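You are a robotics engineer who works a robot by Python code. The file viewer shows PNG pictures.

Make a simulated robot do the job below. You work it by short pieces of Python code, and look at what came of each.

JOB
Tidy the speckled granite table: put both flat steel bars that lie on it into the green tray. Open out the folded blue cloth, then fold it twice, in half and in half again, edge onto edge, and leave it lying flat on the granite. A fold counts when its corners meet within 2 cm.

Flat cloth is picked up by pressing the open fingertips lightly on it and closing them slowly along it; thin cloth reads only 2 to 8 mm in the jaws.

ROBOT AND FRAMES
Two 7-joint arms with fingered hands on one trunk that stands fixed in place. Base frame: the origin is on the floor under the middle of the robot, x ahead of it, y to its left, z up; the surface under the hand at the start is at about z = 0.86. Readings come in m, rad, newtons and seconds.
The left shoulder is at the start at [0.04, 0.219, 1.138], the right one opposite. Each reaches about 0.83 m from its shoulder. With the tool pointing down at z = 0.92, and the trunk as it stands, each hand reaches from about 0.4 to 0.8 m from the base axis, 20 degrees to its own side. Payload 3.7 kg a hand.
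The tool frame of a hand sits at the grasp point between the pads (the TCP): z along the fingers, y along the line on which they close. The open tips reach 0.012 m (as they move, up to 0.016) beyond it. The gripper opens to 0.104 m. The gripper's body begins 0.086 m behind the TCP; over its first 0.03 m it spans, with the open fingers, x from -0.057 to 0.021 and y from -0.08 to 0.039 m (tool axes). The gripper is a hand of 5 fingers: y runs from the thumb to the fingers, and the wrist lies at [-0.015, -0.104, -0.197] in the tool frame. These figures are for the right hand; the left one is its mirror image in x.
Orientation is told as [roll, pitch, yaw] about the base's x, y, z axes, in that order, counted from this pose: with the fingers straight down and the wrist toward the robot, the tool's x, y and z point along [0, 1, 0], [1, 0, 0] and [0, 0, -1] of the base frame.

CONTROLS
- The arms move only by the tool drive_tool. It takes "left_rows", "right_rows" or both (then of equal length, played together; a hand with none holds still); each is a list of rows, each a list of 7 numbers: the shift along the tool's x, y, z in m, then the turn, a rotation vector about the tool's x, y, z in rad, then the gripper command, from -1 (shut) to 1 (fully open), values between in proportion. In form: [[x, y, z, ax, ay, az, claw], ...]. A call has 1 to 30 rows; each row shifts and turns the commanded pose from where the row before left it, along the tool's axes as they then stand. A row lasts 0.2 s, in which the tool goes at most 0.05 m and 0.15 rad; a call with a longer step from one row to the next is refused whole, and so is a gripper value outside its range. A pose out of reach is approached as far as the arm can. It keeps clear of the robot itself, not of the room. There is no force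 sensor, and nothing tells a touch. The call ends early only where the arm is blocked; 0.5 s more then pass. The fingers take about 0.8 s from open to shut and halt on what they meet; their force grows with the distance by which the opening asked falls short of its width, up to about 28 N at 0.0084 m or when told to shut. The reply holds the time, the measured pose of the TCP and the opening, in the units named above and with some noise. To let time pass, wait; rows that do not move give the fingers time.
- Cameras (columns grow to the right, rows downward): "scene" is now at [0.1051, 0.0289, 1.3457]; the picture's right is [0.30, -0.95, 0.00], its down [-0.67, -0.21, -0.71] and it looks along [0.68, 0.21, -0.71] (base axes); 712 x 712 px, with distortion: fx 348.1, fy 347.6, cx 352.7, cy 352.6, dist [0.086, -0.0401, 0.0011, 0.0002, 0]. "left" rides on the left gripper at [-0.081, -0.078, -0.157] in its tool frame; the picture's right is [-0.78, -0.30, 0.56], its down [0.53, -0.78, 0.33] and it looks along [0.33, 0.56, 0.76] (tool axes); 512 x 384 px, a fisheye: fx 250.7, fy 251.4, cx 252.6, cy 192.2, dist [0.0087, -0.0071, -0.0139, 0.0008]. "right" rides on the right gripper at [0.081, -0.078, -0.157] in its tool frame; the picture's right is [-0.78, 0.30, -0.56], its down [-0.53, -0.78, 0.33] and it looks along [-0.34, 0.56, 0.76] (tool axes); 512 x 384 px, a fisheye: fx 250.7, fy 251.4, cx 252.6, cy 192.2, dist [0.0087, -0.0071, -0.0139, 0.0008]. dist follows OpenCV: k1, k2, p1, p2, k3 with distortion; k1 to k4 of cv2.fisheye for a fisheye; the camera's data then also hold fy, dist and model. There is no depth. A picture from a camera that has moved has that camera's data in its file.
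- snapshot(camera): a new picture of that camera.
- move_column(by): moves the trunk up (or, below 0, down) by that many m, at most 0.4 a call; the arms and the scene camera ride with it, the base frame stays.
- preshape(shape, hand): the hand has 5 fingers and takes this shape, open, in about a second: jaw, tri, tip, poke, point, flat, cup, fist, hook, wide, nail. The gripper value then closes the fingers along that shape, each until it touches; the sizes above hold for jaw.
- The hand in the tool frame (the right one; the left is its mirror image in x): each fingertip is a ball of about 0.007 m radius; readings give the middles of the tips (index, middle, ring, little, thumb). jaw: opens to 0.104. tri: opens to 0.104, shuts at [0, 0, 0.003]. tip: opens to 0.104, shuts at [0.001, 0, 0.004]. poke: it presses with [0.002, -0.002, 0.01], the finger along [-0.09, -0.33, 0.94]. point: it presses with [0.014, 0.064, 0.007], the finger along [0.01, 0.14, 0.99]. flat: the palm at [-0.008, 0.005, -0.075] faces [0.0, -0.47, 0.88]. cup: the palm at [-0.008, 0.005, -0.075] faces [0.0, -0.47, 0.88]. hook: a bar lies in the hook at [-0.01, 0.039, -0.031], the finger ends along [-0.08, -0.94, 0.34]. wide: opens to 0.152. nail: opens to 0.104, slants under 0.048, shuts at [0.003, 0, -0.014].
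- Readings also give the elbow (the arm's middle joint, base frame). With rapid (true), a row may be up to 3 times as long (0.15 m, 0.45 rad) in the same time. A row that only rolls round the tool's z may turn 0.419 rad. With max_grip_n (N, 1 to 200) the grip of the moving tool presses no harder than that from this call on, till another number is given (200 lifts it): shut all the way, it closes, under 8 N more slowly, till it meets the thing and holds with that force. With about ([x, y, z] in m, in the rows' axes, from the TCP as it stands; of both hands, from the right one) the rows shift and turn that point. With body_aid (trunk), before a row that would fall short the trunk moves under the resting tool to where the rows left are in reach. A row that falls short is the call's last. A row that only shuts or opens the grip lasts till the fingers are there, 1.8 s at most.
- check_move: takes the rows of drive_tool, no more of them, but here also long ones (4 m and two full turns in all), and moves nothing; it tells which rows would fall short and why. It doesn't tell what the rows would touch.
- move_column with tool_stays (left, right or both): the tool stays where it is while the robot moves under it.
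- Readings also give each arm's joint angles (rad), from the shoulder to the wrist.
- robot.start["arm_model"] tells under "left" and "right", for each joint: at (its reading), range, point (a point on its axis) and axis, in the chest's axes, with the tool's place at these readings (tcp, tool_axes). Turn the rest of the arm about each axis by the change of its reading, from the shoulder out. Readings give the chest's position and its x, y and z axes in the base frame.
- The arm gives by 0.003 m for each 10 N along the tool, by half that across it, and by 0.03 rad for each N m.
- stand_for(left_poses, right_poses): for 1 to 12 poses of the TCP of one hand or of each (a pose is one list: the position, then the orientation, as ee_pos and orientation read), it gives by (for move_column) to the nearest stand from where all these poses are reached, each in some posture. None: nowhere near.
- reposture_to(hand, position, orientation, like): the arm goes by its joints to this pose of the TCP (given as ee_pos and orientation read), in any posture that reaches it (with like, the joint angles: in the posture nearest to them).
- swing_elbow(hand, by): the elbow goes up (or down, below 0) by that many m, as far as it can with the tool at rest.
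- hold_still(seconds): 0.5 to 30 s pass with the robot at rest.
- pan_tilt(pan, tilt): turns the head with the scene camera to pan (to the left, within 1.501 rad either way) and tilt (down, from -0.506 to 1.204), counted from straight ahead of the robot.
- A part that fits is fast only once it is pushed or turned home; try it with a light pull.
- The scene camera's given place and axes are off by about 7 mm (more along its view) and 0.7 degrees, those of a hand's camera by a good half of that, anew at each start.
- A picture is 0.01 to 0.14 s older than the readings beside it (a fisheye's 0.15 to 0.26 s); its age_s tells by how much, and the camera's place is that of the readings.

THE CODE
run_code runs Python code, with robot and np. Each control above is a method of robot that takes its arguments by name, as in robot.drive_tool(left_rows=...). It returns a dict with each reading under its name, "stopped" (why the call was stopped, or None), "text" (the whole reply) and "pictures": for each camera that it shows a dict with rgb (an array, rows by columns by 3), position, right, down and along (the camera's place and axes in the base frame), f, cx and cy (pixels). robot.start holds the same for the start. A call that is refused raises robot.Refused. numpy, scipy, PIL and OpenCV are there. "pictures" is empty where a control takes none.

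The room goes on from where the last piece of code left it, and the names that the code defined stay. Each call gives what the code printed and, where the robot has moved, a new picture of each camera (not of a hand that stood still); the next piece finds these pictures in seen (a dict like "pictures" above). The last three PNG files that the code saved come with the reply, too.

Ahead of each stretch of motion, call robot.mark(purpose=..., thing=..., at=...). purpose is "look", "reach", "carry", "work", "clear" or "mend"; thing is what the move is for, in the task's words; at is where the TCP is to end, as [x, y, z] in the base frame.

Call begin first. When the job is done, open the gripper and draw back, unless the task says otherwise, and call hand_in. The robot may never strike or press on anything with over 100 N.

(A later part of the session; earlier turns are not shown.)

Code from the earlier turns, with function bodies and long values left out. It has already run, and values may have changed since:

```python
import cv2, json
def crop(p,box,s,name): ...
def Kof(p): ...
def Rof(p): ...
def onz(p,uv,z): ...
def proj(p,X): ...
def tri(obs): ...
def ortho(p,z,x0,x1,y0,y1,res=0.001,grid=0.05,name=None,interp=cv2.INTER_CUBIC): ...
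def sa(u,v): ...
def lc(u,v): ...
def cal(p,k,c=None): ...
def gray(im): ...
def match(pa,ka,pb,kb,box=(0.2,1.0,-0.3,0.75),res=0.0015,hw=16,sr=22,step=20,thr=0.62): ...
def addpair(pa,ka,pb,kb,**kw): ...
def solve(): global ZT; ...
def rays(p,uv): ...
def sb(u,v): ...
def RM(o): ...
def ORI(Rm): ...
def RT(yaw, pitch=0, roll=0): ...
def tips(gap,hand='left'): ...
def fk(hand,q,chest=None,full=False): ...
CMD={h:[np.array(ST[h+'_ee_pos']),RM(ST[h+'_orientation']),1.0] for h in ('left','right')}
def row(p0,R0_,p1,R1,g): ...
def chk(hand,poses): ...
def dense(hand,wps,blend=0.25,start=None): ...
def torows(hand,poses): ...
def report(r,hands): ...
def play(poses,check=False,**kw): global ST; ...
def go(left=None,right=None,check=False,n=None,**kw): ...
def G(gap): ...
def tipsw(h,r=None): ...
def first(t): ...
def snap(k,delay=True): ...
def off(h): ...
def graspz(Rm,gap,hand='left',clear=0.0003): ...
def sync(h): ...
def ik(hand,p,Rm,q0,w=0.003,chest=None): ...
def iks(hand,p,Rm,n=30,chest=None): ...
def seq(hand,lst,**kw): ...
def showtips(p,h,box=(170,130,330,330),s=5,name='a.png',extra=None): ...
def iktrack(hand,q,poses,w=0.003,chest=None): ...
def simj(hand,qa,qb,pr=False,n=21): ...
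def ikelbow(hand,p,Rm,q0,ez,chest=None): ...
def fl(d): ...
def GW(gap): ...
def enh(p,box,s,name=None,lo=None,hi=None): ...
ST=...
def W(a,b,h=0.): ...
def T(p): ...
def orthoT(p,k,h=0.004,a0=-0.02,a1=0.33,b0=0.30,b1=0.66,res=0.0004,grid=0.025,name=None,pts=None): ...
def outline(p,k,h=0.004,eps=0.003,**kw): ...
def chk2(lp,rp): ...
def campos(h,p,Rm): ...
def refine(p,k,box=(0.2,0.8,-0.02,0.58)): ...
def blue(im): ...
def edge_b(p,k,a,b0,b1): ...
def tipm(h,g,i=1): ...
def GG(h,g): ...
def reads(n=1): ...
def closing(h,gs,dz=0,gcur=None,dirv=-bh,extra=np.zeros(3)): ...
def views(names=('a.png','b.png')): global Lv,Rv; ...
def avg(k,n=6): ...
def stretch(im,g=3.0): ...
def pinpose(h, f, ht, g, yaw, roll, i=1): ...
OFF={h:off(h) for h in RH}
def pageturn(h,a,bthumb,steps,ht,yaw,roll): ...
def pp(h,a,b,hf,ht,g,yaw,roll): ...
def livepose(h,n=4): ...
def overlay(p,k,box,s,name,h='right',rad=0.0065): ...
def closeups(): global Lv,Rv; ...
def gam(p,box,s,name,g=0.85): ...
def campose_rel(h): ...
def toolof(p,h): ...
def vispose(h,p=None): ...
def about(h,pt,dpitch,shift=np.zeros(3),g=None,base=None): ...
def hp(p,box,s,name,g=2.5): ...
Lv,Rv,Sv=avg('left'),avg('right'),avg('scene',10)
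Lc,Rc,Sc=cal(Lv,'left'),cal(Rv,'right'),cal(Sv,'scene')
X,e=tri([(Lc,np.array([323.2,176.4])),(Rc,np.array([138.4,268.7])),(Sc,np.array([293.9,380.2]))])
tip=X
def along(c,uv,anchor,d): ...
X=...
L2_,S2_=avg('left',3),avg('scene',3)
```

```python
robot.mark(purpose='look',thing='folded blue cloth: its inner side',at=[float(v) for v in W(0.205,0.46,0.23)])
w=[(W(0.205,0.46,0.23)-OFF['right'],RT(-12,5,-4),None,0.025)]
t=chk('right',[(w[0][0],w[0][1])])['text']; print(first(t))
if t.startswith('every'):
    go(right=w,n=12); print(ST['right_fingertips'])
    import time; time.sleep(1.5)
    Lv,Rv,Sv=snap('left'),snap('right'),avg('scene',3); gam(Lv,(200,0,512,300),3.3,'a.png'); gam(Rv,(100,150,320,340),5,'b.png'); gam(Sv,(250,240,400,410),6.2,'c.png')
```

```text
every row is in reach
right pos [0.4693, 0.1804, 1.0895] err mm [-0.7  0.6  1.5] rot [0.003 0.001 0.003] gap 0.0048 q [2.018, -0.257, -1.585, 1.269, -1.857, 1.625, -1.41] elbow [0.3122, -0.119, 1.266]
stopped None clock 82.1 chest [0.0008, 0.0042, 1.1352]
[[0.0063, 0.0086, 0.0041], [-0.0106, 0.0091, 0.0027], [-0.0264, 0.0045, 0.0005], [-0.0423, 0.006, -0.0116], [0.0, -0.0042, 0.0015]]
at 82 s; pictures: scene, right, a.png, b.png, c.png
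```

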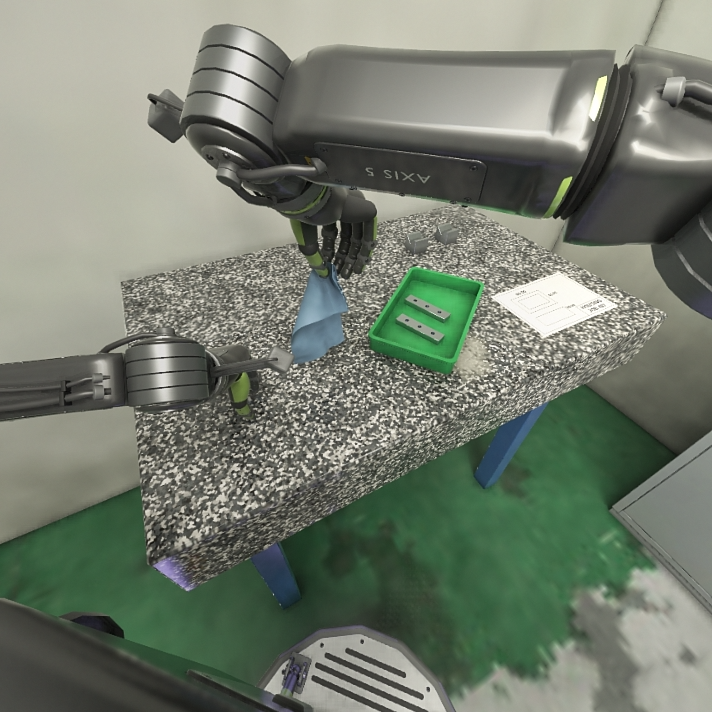

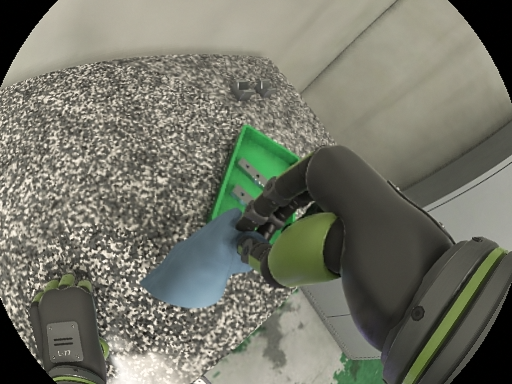

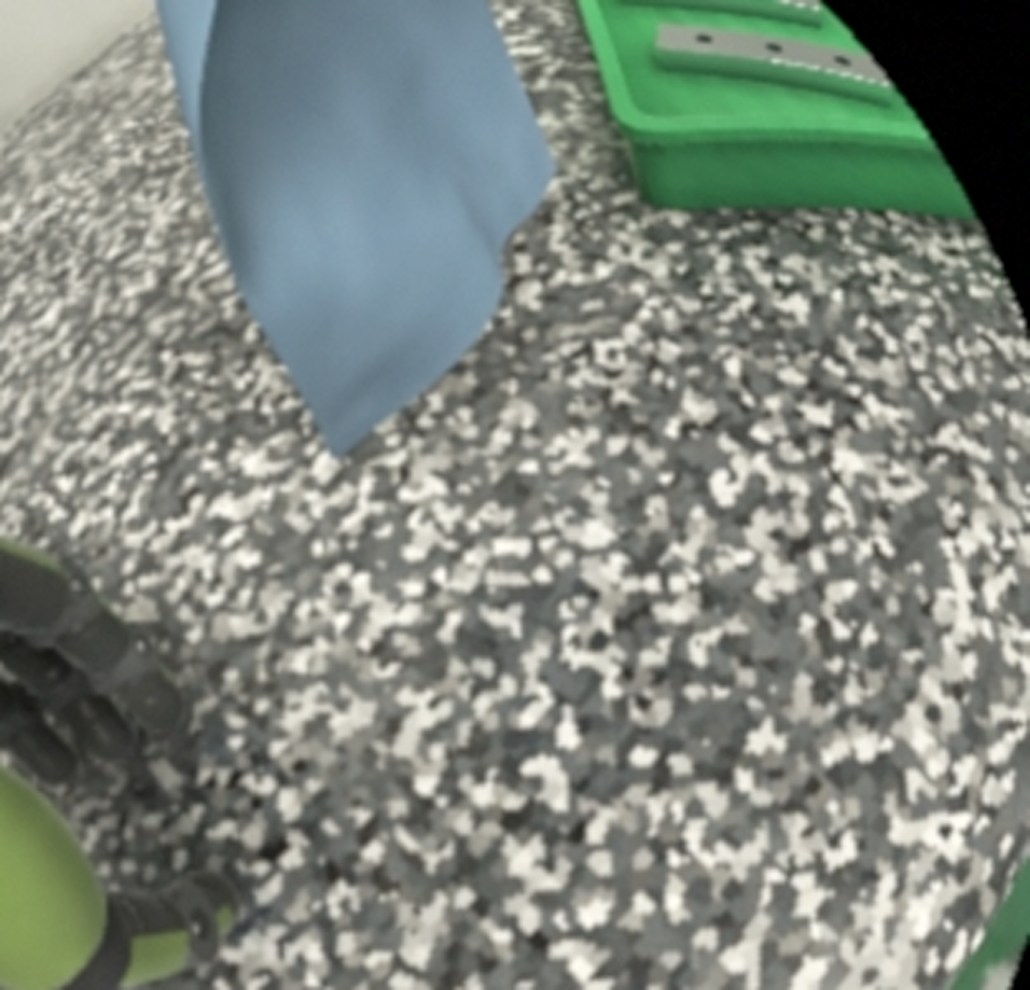

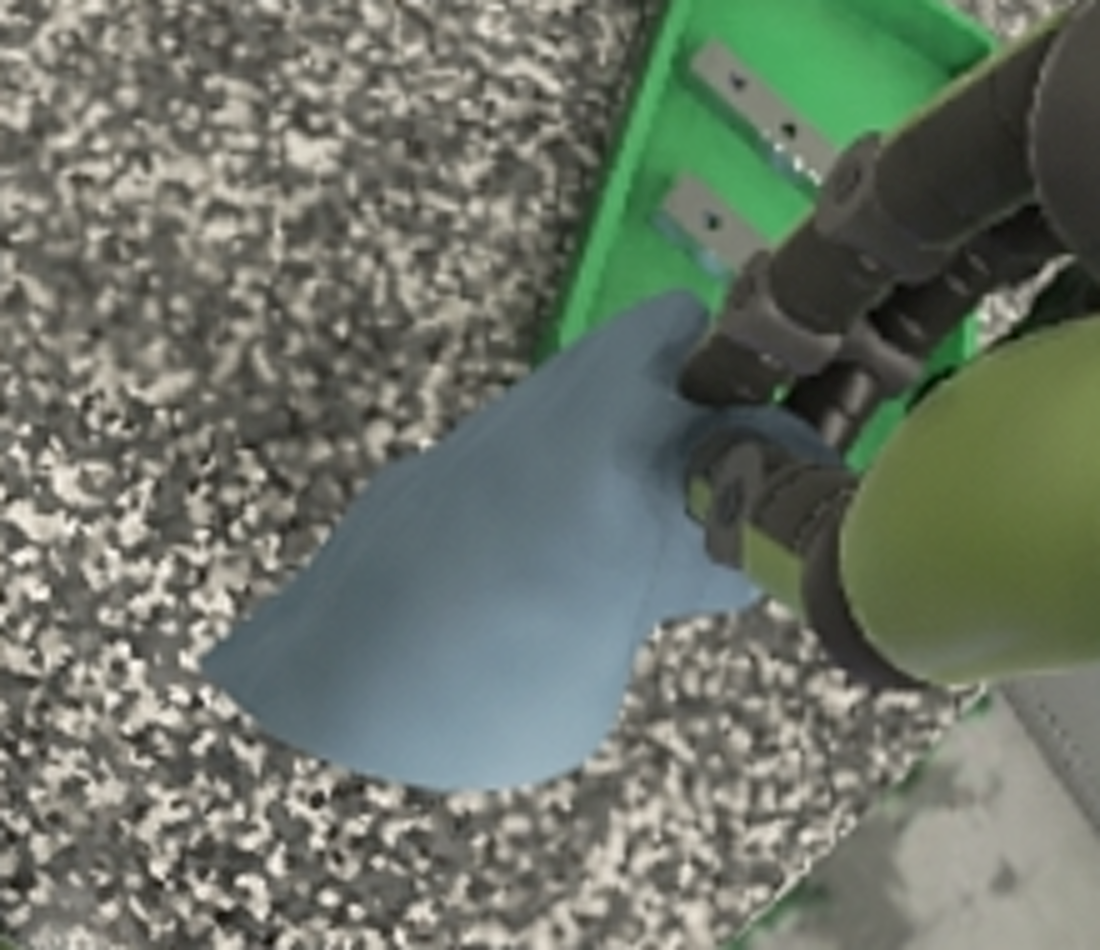

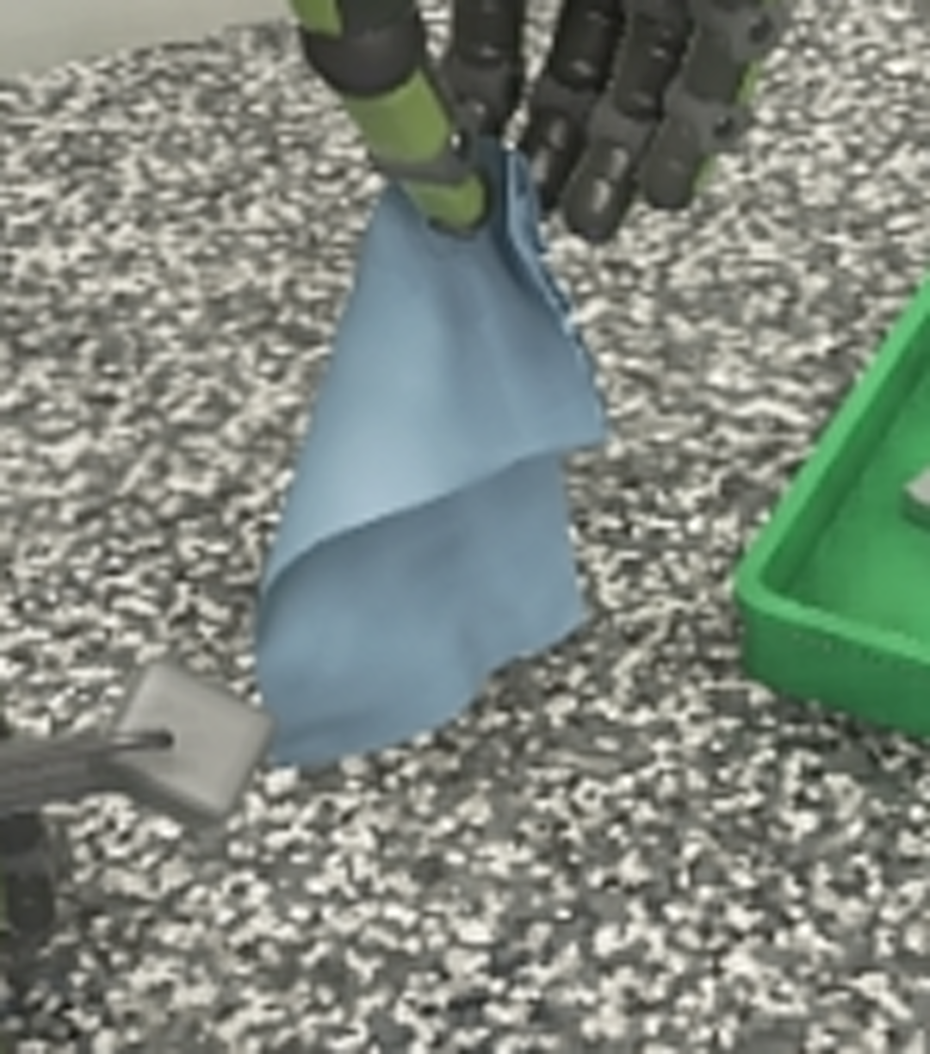

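```python
oR=OFF['right']; RR=RT(45,3,-3)
wl=[(W(0.03,0.50,0.05),RT(20,0,5),None,0.025),(W(-0.03,0.57,0.06),RT(15,0,5),None,0.03)]
wr=[(W(0.125,0.485,0.215)-oR,RT(40,3,-3),None,0.025),(W(0.145,0.50,0.17)-oR,RR,None,0.02),(W(0.20,0.52,0.10)-oR,None,None,0.02),(W(0.233,0.525,0.045)-oR,None,None,0.018),(W(0.238,0.525,0.022)-oR,None,None,0.012)]
nl,sl=dense('left',wl); nr,sr=dense('right',wr); pr=sr(nr); pl=sl(nl); pl+=[pl[-1]]*(nr-nl); print(nl,nr)
def mind(pl,pr):
    def pts(h,p,Rm):
        s=-1 if h=='left' else 1
        return p+np.array([[0.081*s,-0.078,-0.157],[0.04*s,-0.09,-0.18],[-0.015*s,-0.104,-0.197],[-0.02*s,-0.05,-0.13],[-0.02*s,0.03,-0.08],[0,0,0],[0,-0.04,-0.05]])@Rm.T
    return min(np.linalg.norm(pts('left',*x[:2])[:,None]-pts('right',*y[:2])[None],axis=2).min() for x,y in zip(pl,pr))
print(mind(pl,pr)); play({'left':pl,'right':pr},check=True)
```

```text
7 21
0.11508402448090733
21 rows: every row is in reach
left fingertips at the last pose, as now bent (base frame): [[0.408, 0.426, 0.918], [0.404, 0.443, 0.916], [0.4, 0.46, 0.919], [0.397, 0.476, 0.929], [0.356, 0.419, 0.918]]
right fingertips at the last pose, as now bent (base frame): [[0.542, 0.214, 0.879], [0.554, 0.202, 0.879], [0.562, 0.187, 0.881], [0.574, 0.176, 0.892], [0.537, 0.2, 0.881]]
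at 82 s; pictures: scene
```

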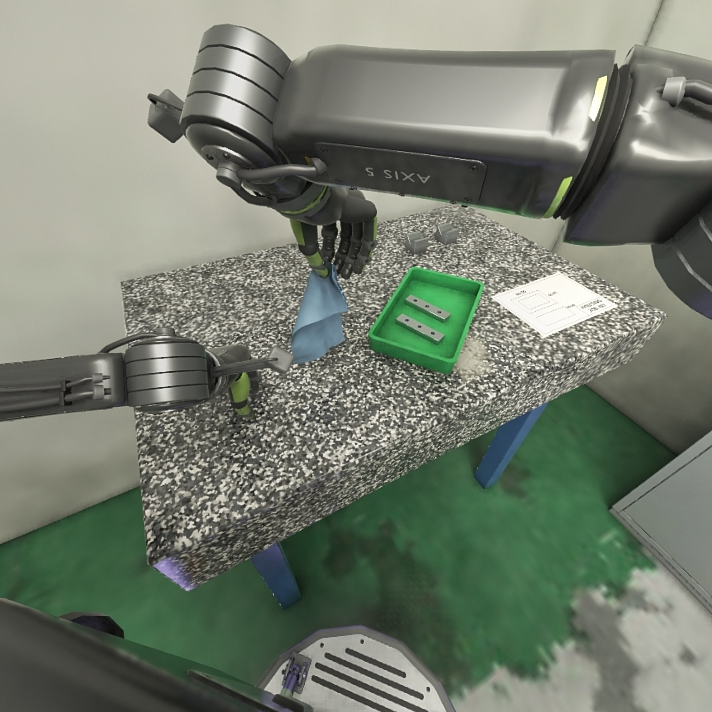

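```python
import time
for k in ['scene','left','right']:
    p=snap(k)
    from PIL import Image
    Image.fromarray(p['rgb']).save(f'now_{k}.png')
print(T(CMD['right'][0]),T(CMD['left'][0]))
print(len(pl),len(pr))
```

```text
[0.2052 0.4595 0.228 ] [0.0688 0.474  0.0206]
21 21
at 82 s; pictures: now_scene.png, now_left.png, now_right.png
```

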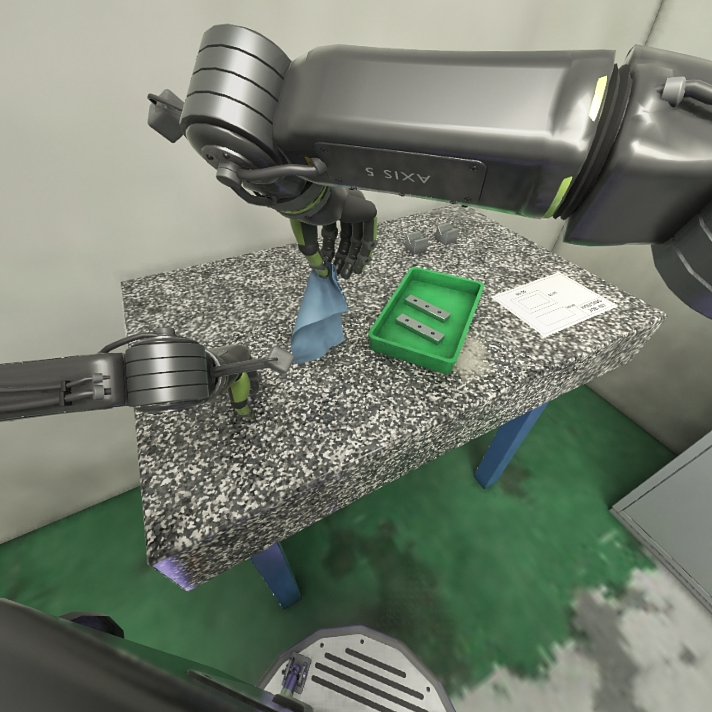

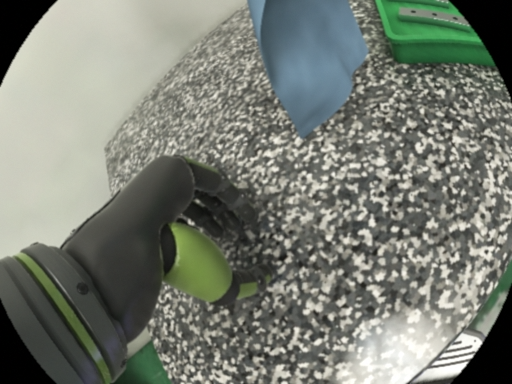

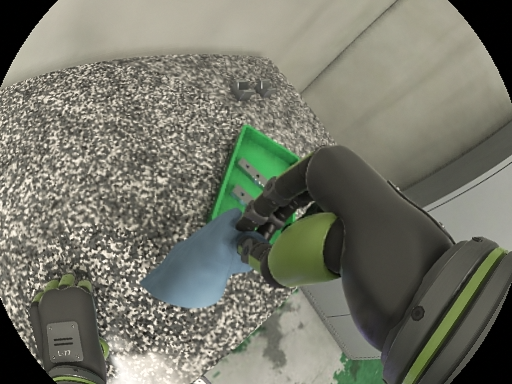

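```python
Lv,Rv,Sv=avg('left',4),avg('right',4),avg('scene',4)
gam(Lv,(230,0,390,150),7,'a.png'); gam(Rv,(125,190,285,320),7,'b.png'); gam(Sv,(275,250,375,375),9,'c.png')
for i in range(21): print(np.round(T(pr[i][0]),3),np.round(T(pl[i][0]),3))
```

```text
[0.199 0.461 0.227] [0.061 0.479 0.027]
[0.189 0.465 0.225] [0.046 0.489 0.038]
[0.178 0.468 0.223] [0.03  0.502 0.048]
[0.167 0.471 0.221] [0.013 0.52  0.053]
[0.156 0.475 0.219] [-0.005  0.541  0.056]
[0.145 0.478 0.217] [-0.021  0.56   0.059]
[0.134 0.482 0.214] [-0.03  0.57  0.06]
[0.129 0.486 0.207] [-0.03  0.57  0.06]
[0.135 0.491 0.192] [-0.03  0.57  0.06]
[0.143 0.497 0.175] [-0.03  0.57  0.06]
[0.153 0.502 0.158] [-0.03  0.57  0.06]
[0.165 0.507 0.143] [-0.03  0.57  0.06]
[0.177 0.511 0.128] [-0.03  0.57  0.06]
[0.189 0.515 0.112] [-0.03  0.57  0.06]
[0.2   0.519 0.097] [-0.03  0.57  0.06]
[0.21  0.521 0.082] [-0.03  0.57  0.06]
[0.219 0.522 0.067] [-0.03  0.57  0.06]
[0.228 0.524 0.051] [-0.03  0.57  0.06]
[0.234 0.524 0.038] [-0.03  0.57  0.06]
[0.237 0.524 0.026] [-0.03  0.57  0.06]
[0.238 0.524 0.02 ] [-0.03  0.57  0.06]
at 82 s; pictures: a.png, b.png, c.png
```

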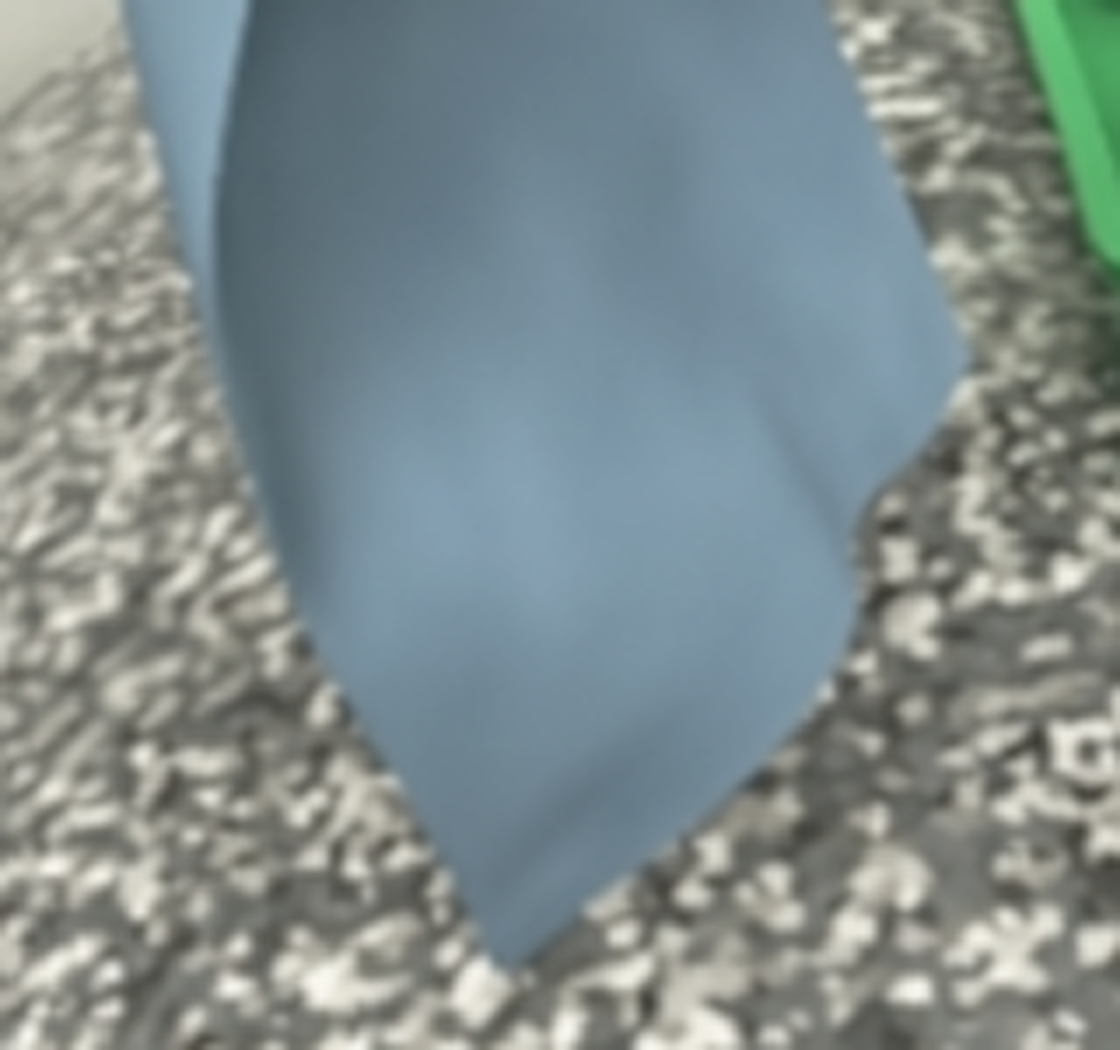

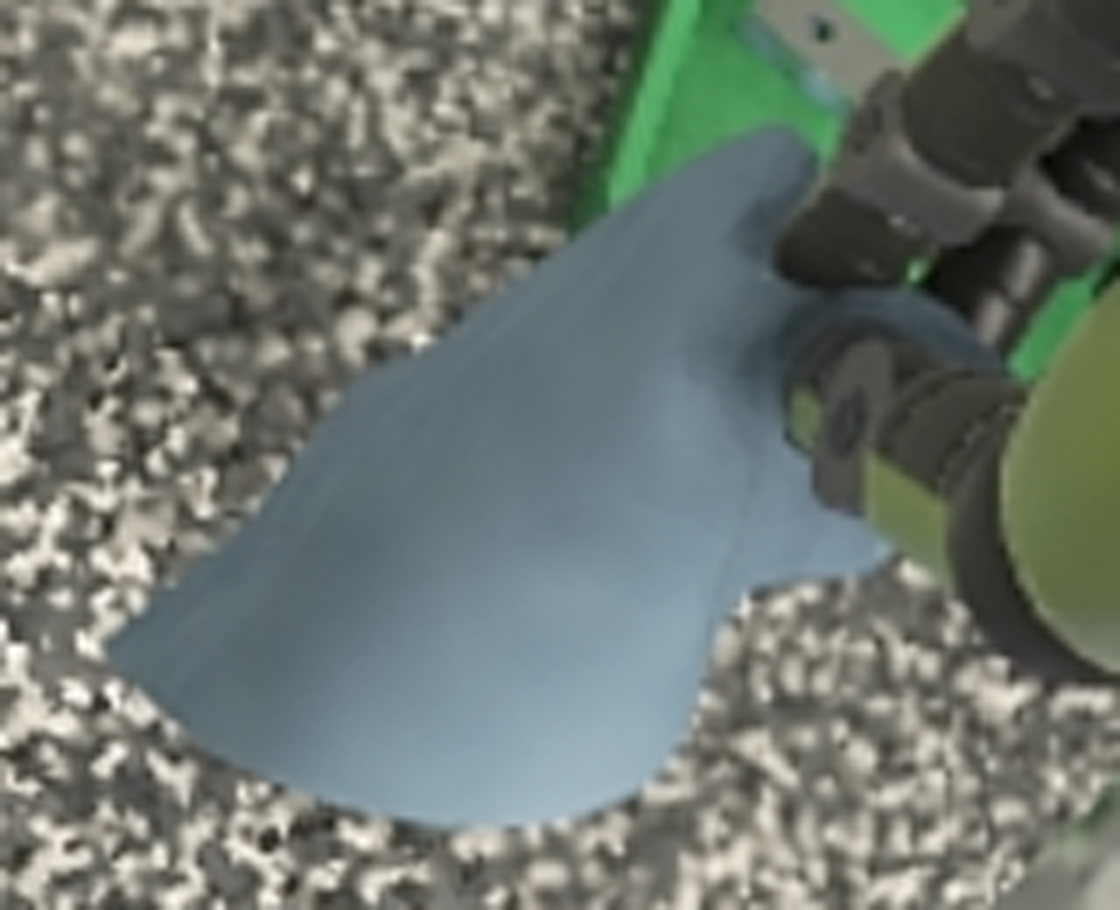

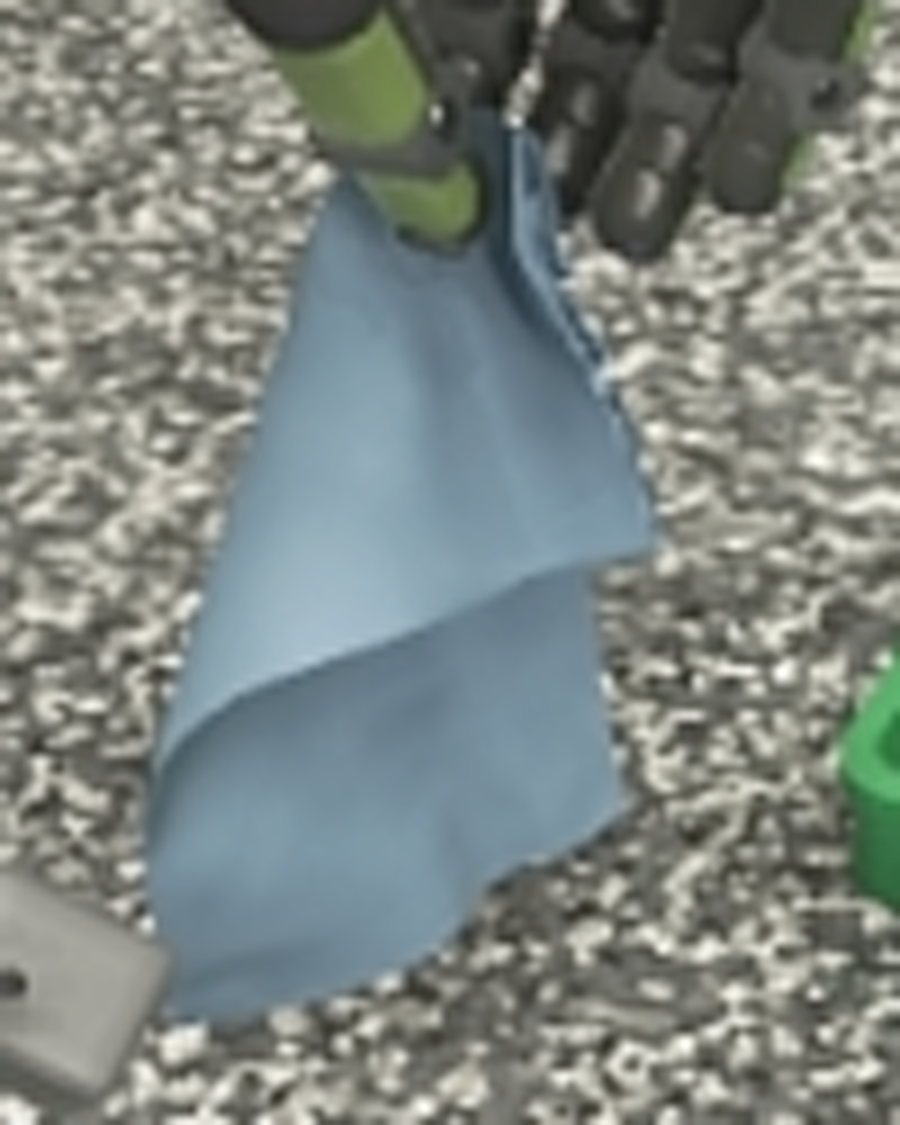

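```python
nl,fl=dense('left',[(W(0.02,0.50,0.05),RT(0,0,2),None,0.02),(W(-0.005,0.53,0.05),RT(-45,0,0),GW(0.05),0.02)])
print(nl); pl=fl(21)
play({'left':pl,'right':pr},check=True)
print(mind(pl,pr))
```

```text
12
21 rows: every row is in reach
left fingertips at the last pose, as now bent (base frame): [[0.384, 0.358, 0.907], [0.397, 0.369, 0.907], [0.409, 0.381, 0.911], [0.421, 0.39, 0.923], [0.352, 0.399, 0.908]]
right fingertips at the last pose, as now bent (base frame): [[0.542, 0.214, 0.879], [0.554, 0.202, 0.879], [0.562, 0.187, 0.881], [0.574, 0.176, 0.892], [0.537, 0.2, 0.881]]
0.11992520762938792
at 82 s; pictures: scene
```

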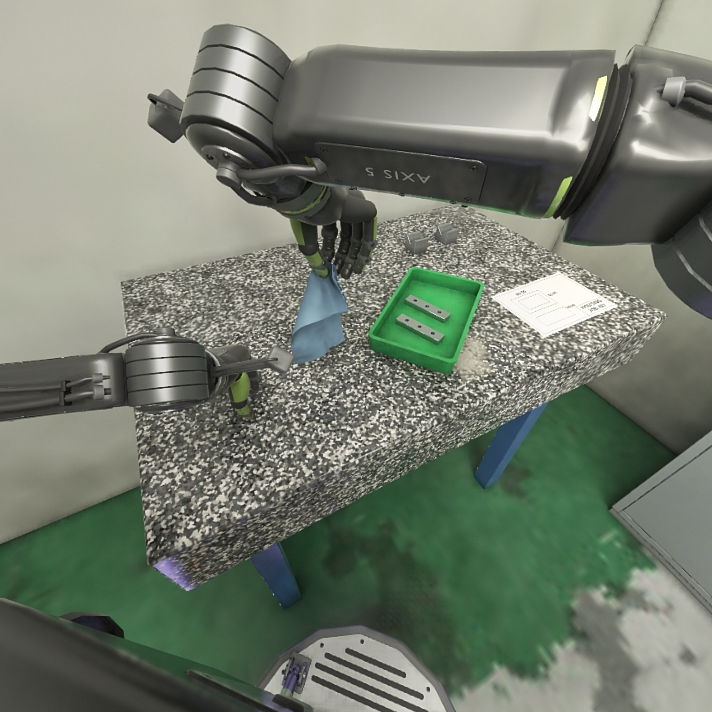

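```python
robot.mark(purpose='mend',thing='blue cloth',at=list(map(float,pr[-1][0])))
r=play({'left':pl,'right':pr})
Lv,Rv,Sv=avg('left',3),avg('right',3),avg('scene',3)
orthoT(Rv,'right',0.004,0.0,0.32,0.38,0.62,0.0003,name='a.png')
orthoT(Lv,'left',0.004,0.0,0.32,0.38,0.62,0.0003,name='b.png')
orthoT(Sv,'scene',0.004,0.0,0.32,0.38,0.62,0.0003,name='c.png')
```

```text
left pos [0.3713, 0.3794, 0.9106] err mm [0.1 1.1 0.6] rot [ 0.006 -0.001 -0.003] gap 0.0493 q [0.855, 1.71, -0.998, 2.016, 1.946, -0.845, -0.618] elbow [0.0253, 0.5378, 1.16]
right pos [0.5386, 0.2033, 0.8799] err mm [-0.7  0.9 -0.1] rot [ 0.002  0.001 -0.004] gap 0.0047 q [1.499, -0.115, -1.676, 1.084, -1.908, 0.808, -2.555] elbow [0.3546, -0.1623, 1.1053]
stopped None clock 87.1 chest [0.0007, 0.0031, 1.1317]
at 87 s; pictures: scene, right, left, a.png, b.png, c.png
```

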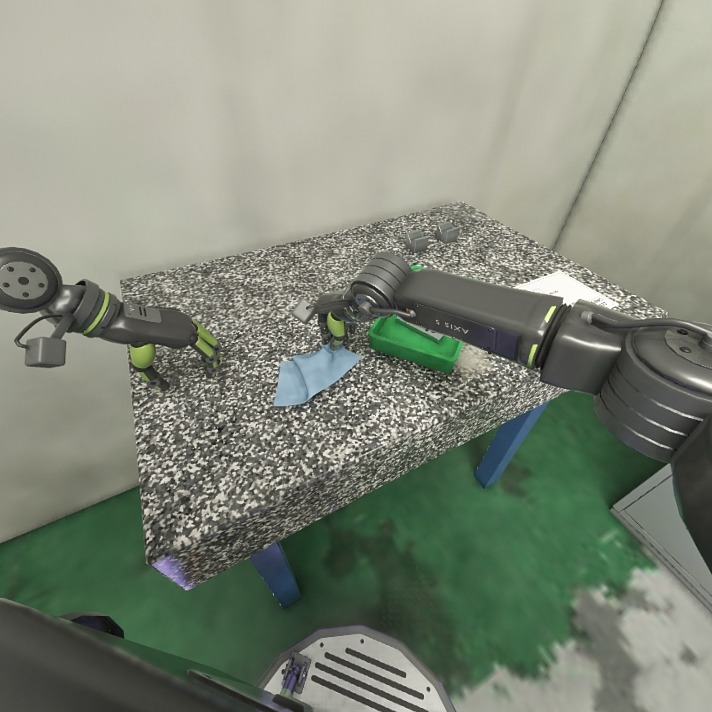

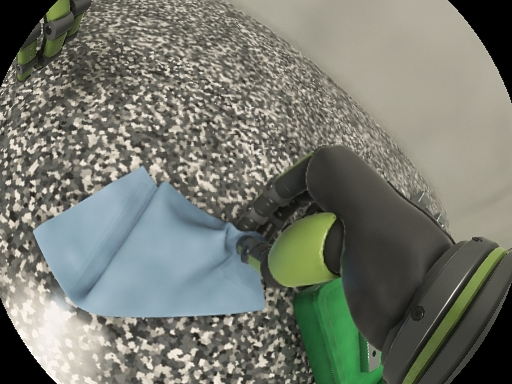

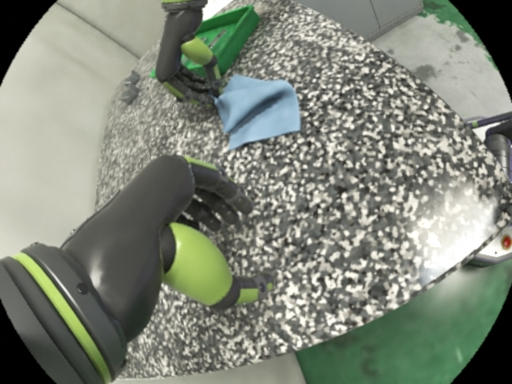

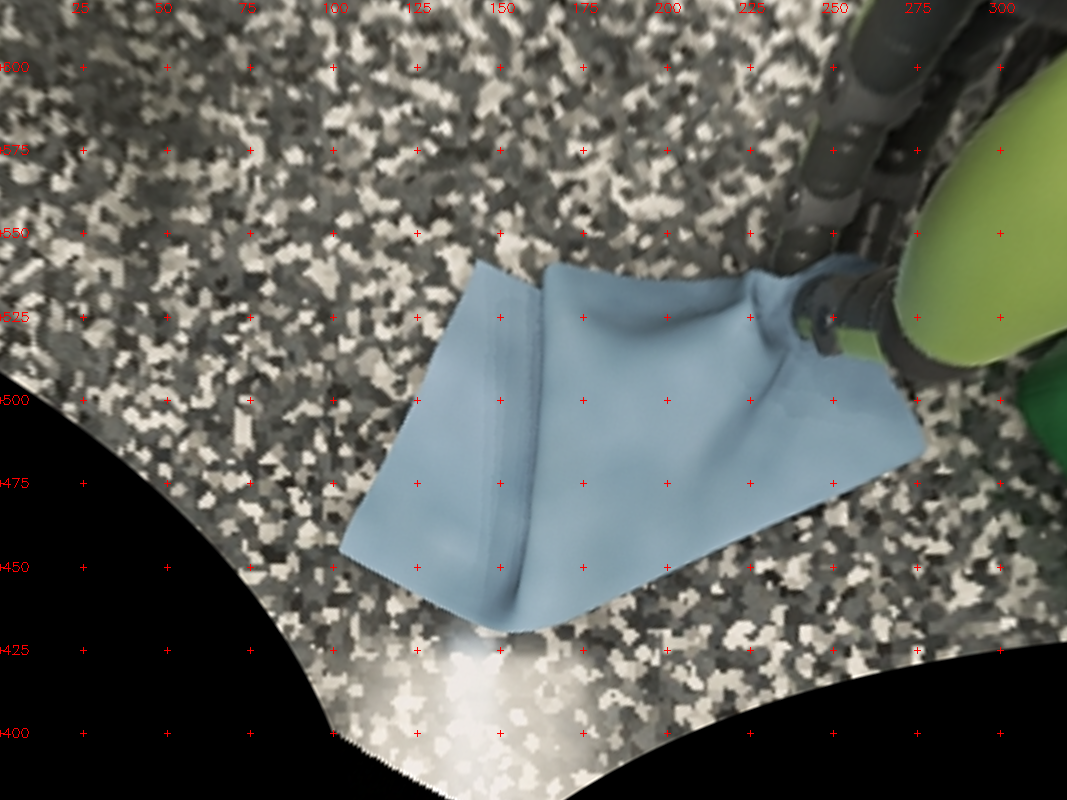

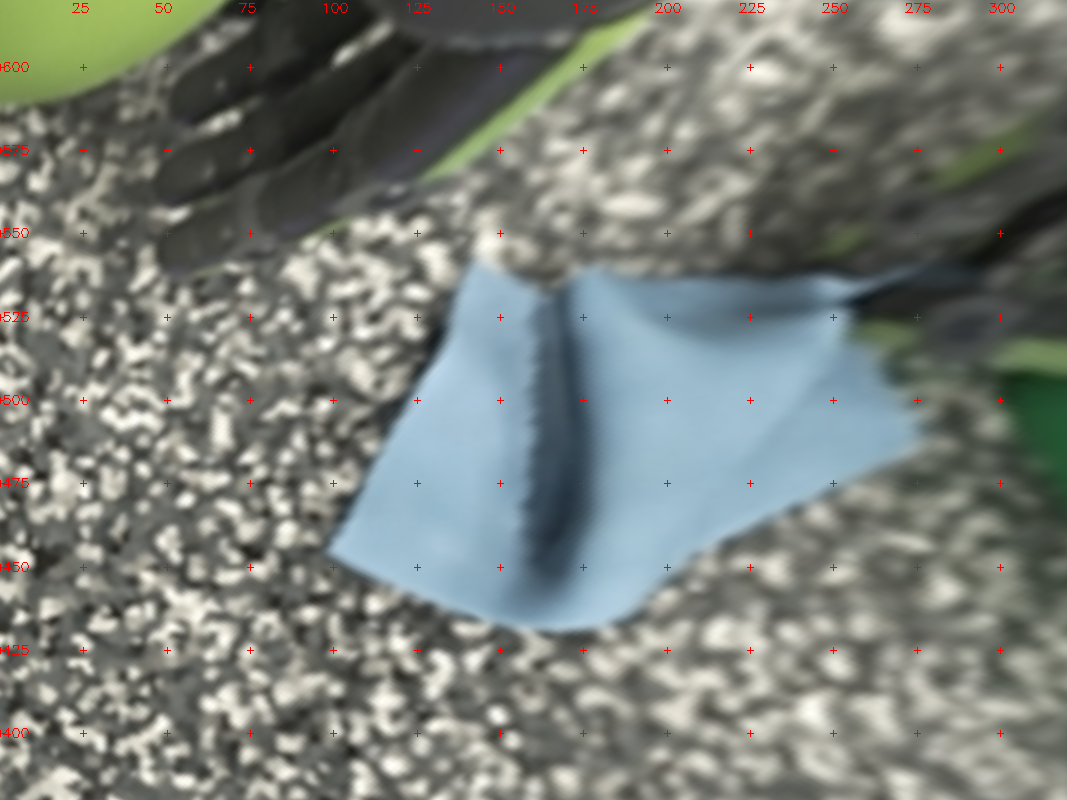

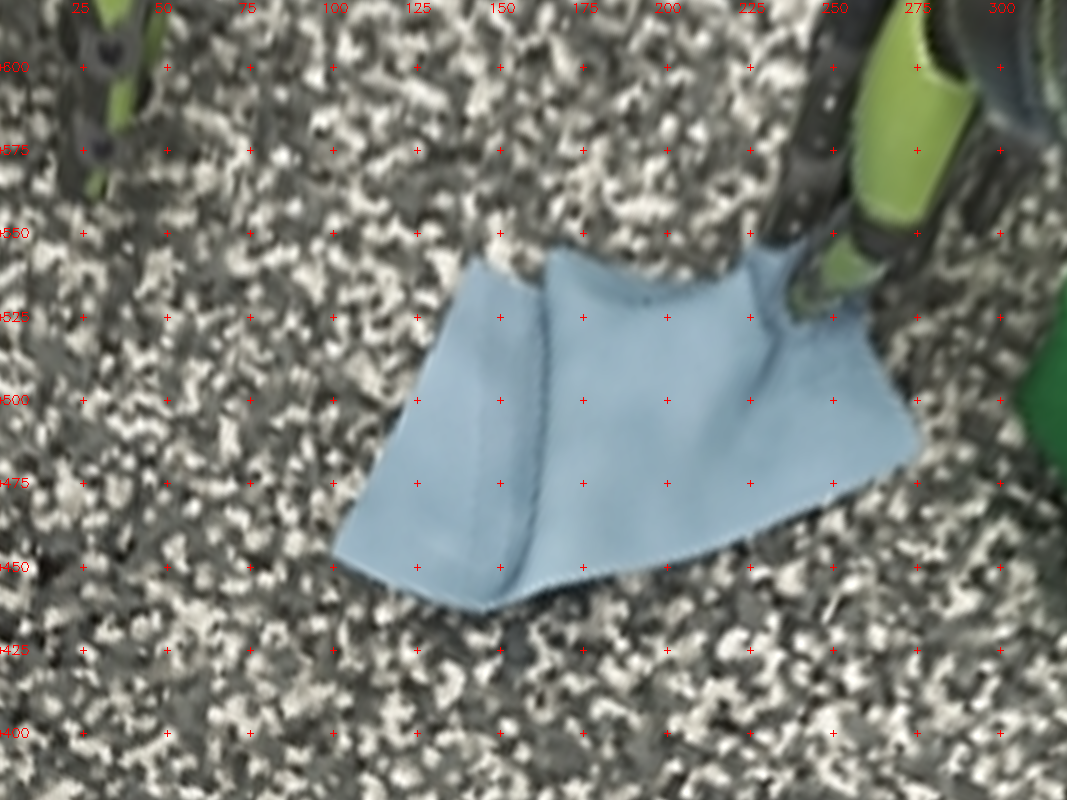

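```python
Lv,Rv=avg('left',6),avg('right',6)
def enh(p,box,s,name,lo=2,hi=99):
    im=cv2.resize(p['rgb'][box[1]:box[3],box[0]:box[2]].astype(np.float32),None,fx=s,fy=s,interpolation=cv2.INTER_LANCZOS4)
    bl=cv2.GaussianBlur(im,(0,0),s*1.5); im=im+1.0*(im-bl)
    Image.fromarray(np.clip(im,0,255).astype(np.uint8)).save(name)
enh(Rv,(20,150,200,330),6,'a.png'); enh(Rv,(170,190,300,330),8,'b.png'); enh(Lv,(200,60,315,160),9,'c.png')
```

```text
at 87 s; pictures: a.png, b.png, c.png
```

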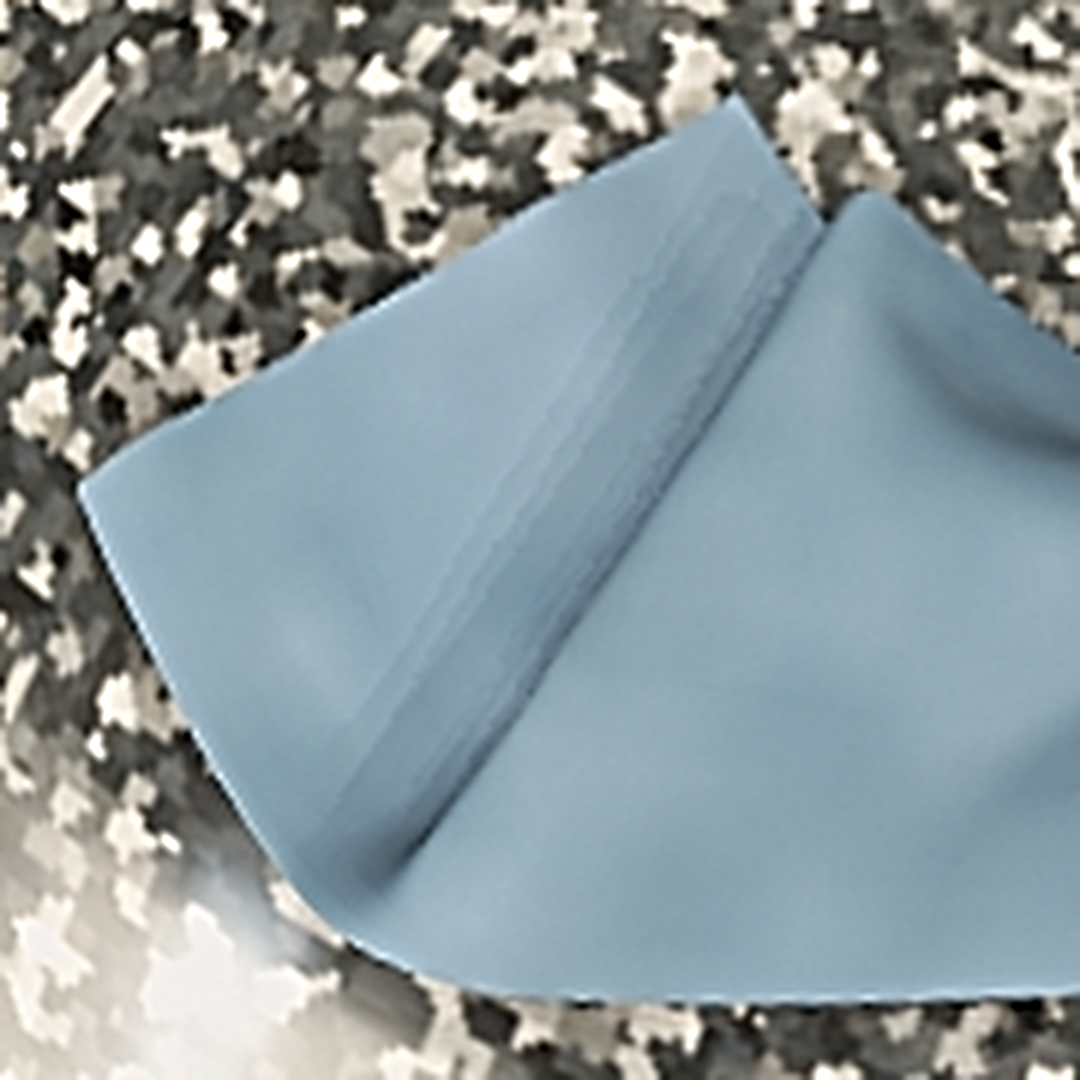

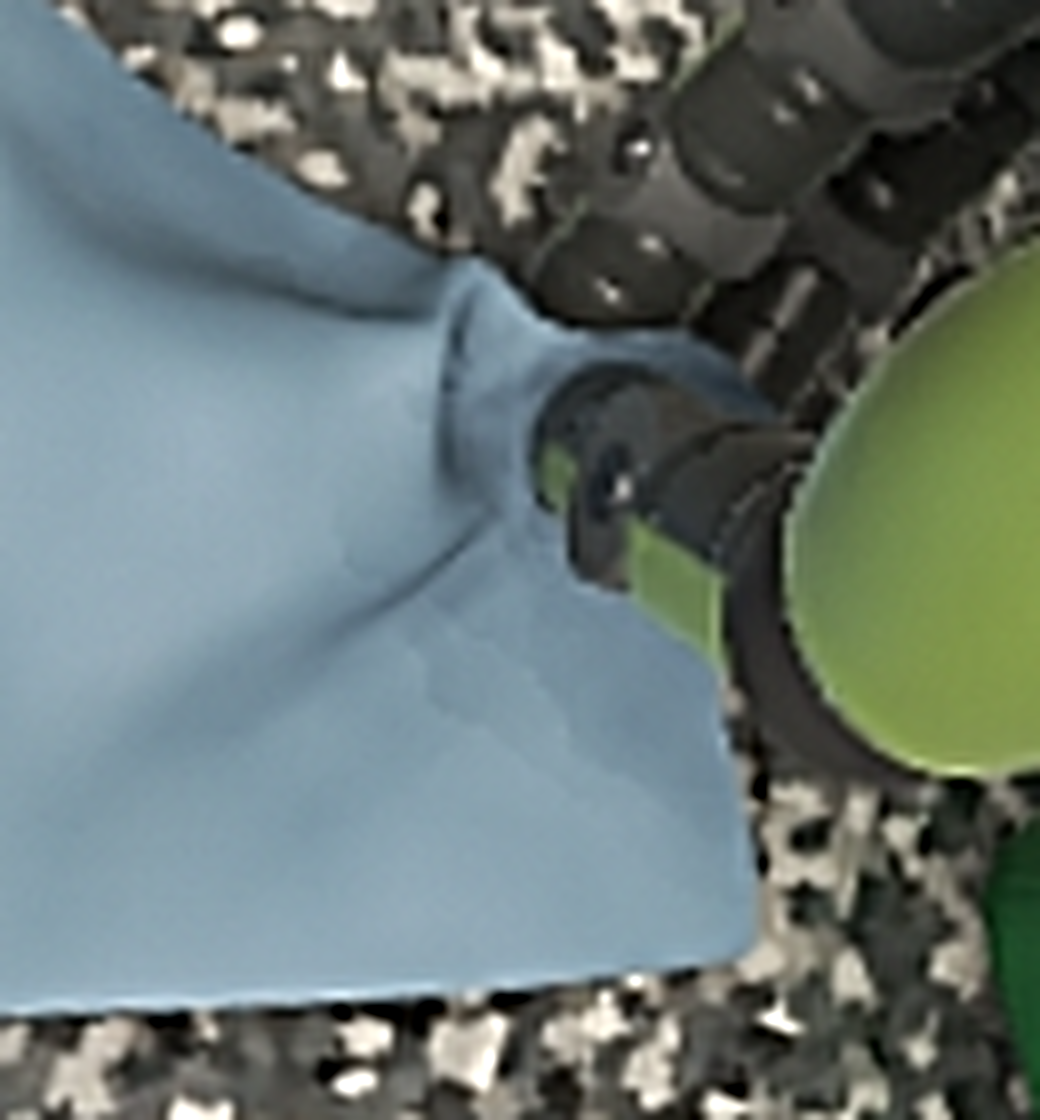

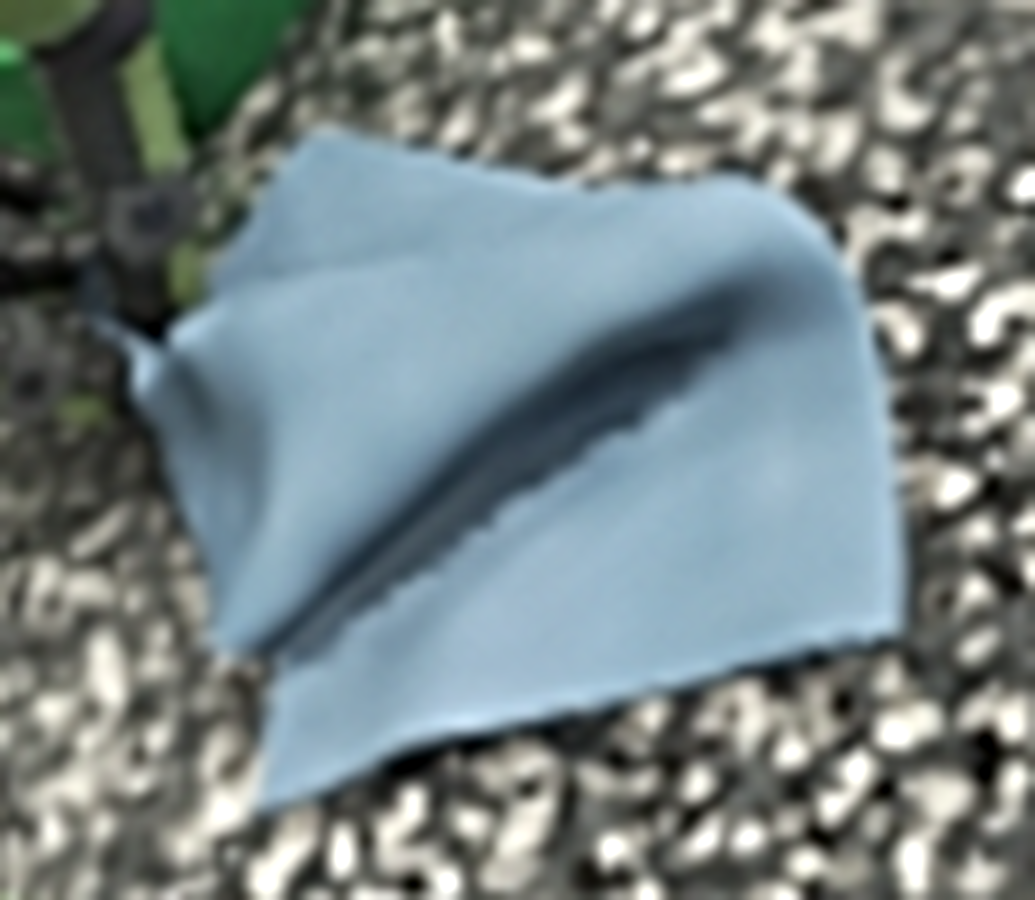

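```python
import os,glob
pics={k:v for k,v in globals().items() if isinstance(v,dict) and 'rgb' in v}
print({k:(v['rgb'].shape,np.round(T(np.array(v['position'])),3).tolist()) for k,v in pics.items()})
print([ (f,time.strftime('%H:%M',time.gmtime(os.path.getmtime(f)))) for f in sorted(glob.glob('*.png'),key=os.path.getmtime)])
print(robot.start['pictures'].keys())
P0=robot.start['pictures']
orthoT(P0['scene'],'scene',0.004,-0.02,0.33,0.30,0.60,0.0003,name='a.png')
Image.fromarray(np.hstack([P0['left']['rgb'],P0['right']['rgb']])).save('b.png')
```

```text
{'v': ((384, 512, 3), [-0.067, 0.448, 0.42]), 'S': ((712, 712, 3), [0.054, 0.095, 0.486]), 'L': ((384, 512, 3), [-0.067, 0.448, 0.42]), 'R': ((384, 512, 3), [0.246, 0.369, 0.403]), 'Sc': ((712, 712, 3), [0.057, 0.097, 0.468]), 'Lc': ((384, 512, 3), [0.111, 0.37, 0.184]), 'Rc': ((384, 512, 3), [0.127, 0.38, 0.376]), 'q': ((384, 512, 3), [0.156, 0.362, 0.168]), 'S1': ((712, 712, 3), [0.055, 0.095, 0.483]), 'L1': ((384, 512, 3), [0.019, 0.696, 0.151]), 'R1': ((384, 512, 3), [0.252, 0.156, 0.298]), 'S2': ((712, 712, 3), [0.055, 0.093, 0.395]), 'L2': ((384, 512, 3), [0.021, 0.704, 0.095]), 'p': ((384, 512, 3), [0.09, 0.468, 0.384]), 'L3': ((384, 512, 3), [0.018, 0.698, 0.129]), 'S3': ((712, 712, 3), [0.055, 0.095, 0.394]), 'L4': ((384, 512, 3), [-0.061, 0.466, 0.214]), 'S4': ((712, 712, 3), [0.054, 0.093, 0.396]), 'L5': ((384, 512, 3), [0.023, 0.61, 0.273]), 'L6': ((384, 512, 3), [0.367, 0.6, 0.235]), 'L7': ((384, 512, 3), [0.37, 0.593, 0.207]), 'Sa': ((712, 712, 3), [0.057, 0.093, 0.393]), 'S8': ((712, 712, 3), [0.058, 0.094, 0.482]), 'L9': ((384, 512, 3), [0.105, 0.377, 0.21]), 'R9': ((384, 512, 3), [0.171, 0.391, 0.212]), 'S9': ((712, 712, 3), [0.054, 0.095, 0.486]), 'c': ((712, 712, 3), [0.057, 0.097, 0.468]), 'Lv': ((384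, 512, 3), [-0.083, 0.45, 0.207]), 'Rv': ((384, 512, 3), [0.165, 0.44, 0.178]), 'La': ((384, 512, 3), [0.106, 0.371, 0.18]), 'Ra_': ((384, 512, 3), [0.164, 0.387, 0.183]), 'Lq': ((384, 512, 3), [0.106, 0.372, 0.181]), 'Rq': ((384, 512, 3), [0.156, 0.386, 0.176]), 'Sv': ((712, 712, 3), [0.053, 0.095, 0.48]), 'q2': ((384, 512, 3), [0.156, 0.386, 0.176]), 'L2_': ((384, 512, 3), [0.106, 0.371, 0.181]), 'S2_': ((712, 712, 3), [0.054, 0.095, 0.481])}
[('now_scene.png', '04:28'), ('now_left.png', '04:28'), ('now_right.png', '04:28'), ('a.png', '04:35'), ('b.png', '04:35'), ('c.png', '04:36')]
dict_keys(['scene', 'right', 'left'])
at 87 s; pictures: a.png, b.png
```

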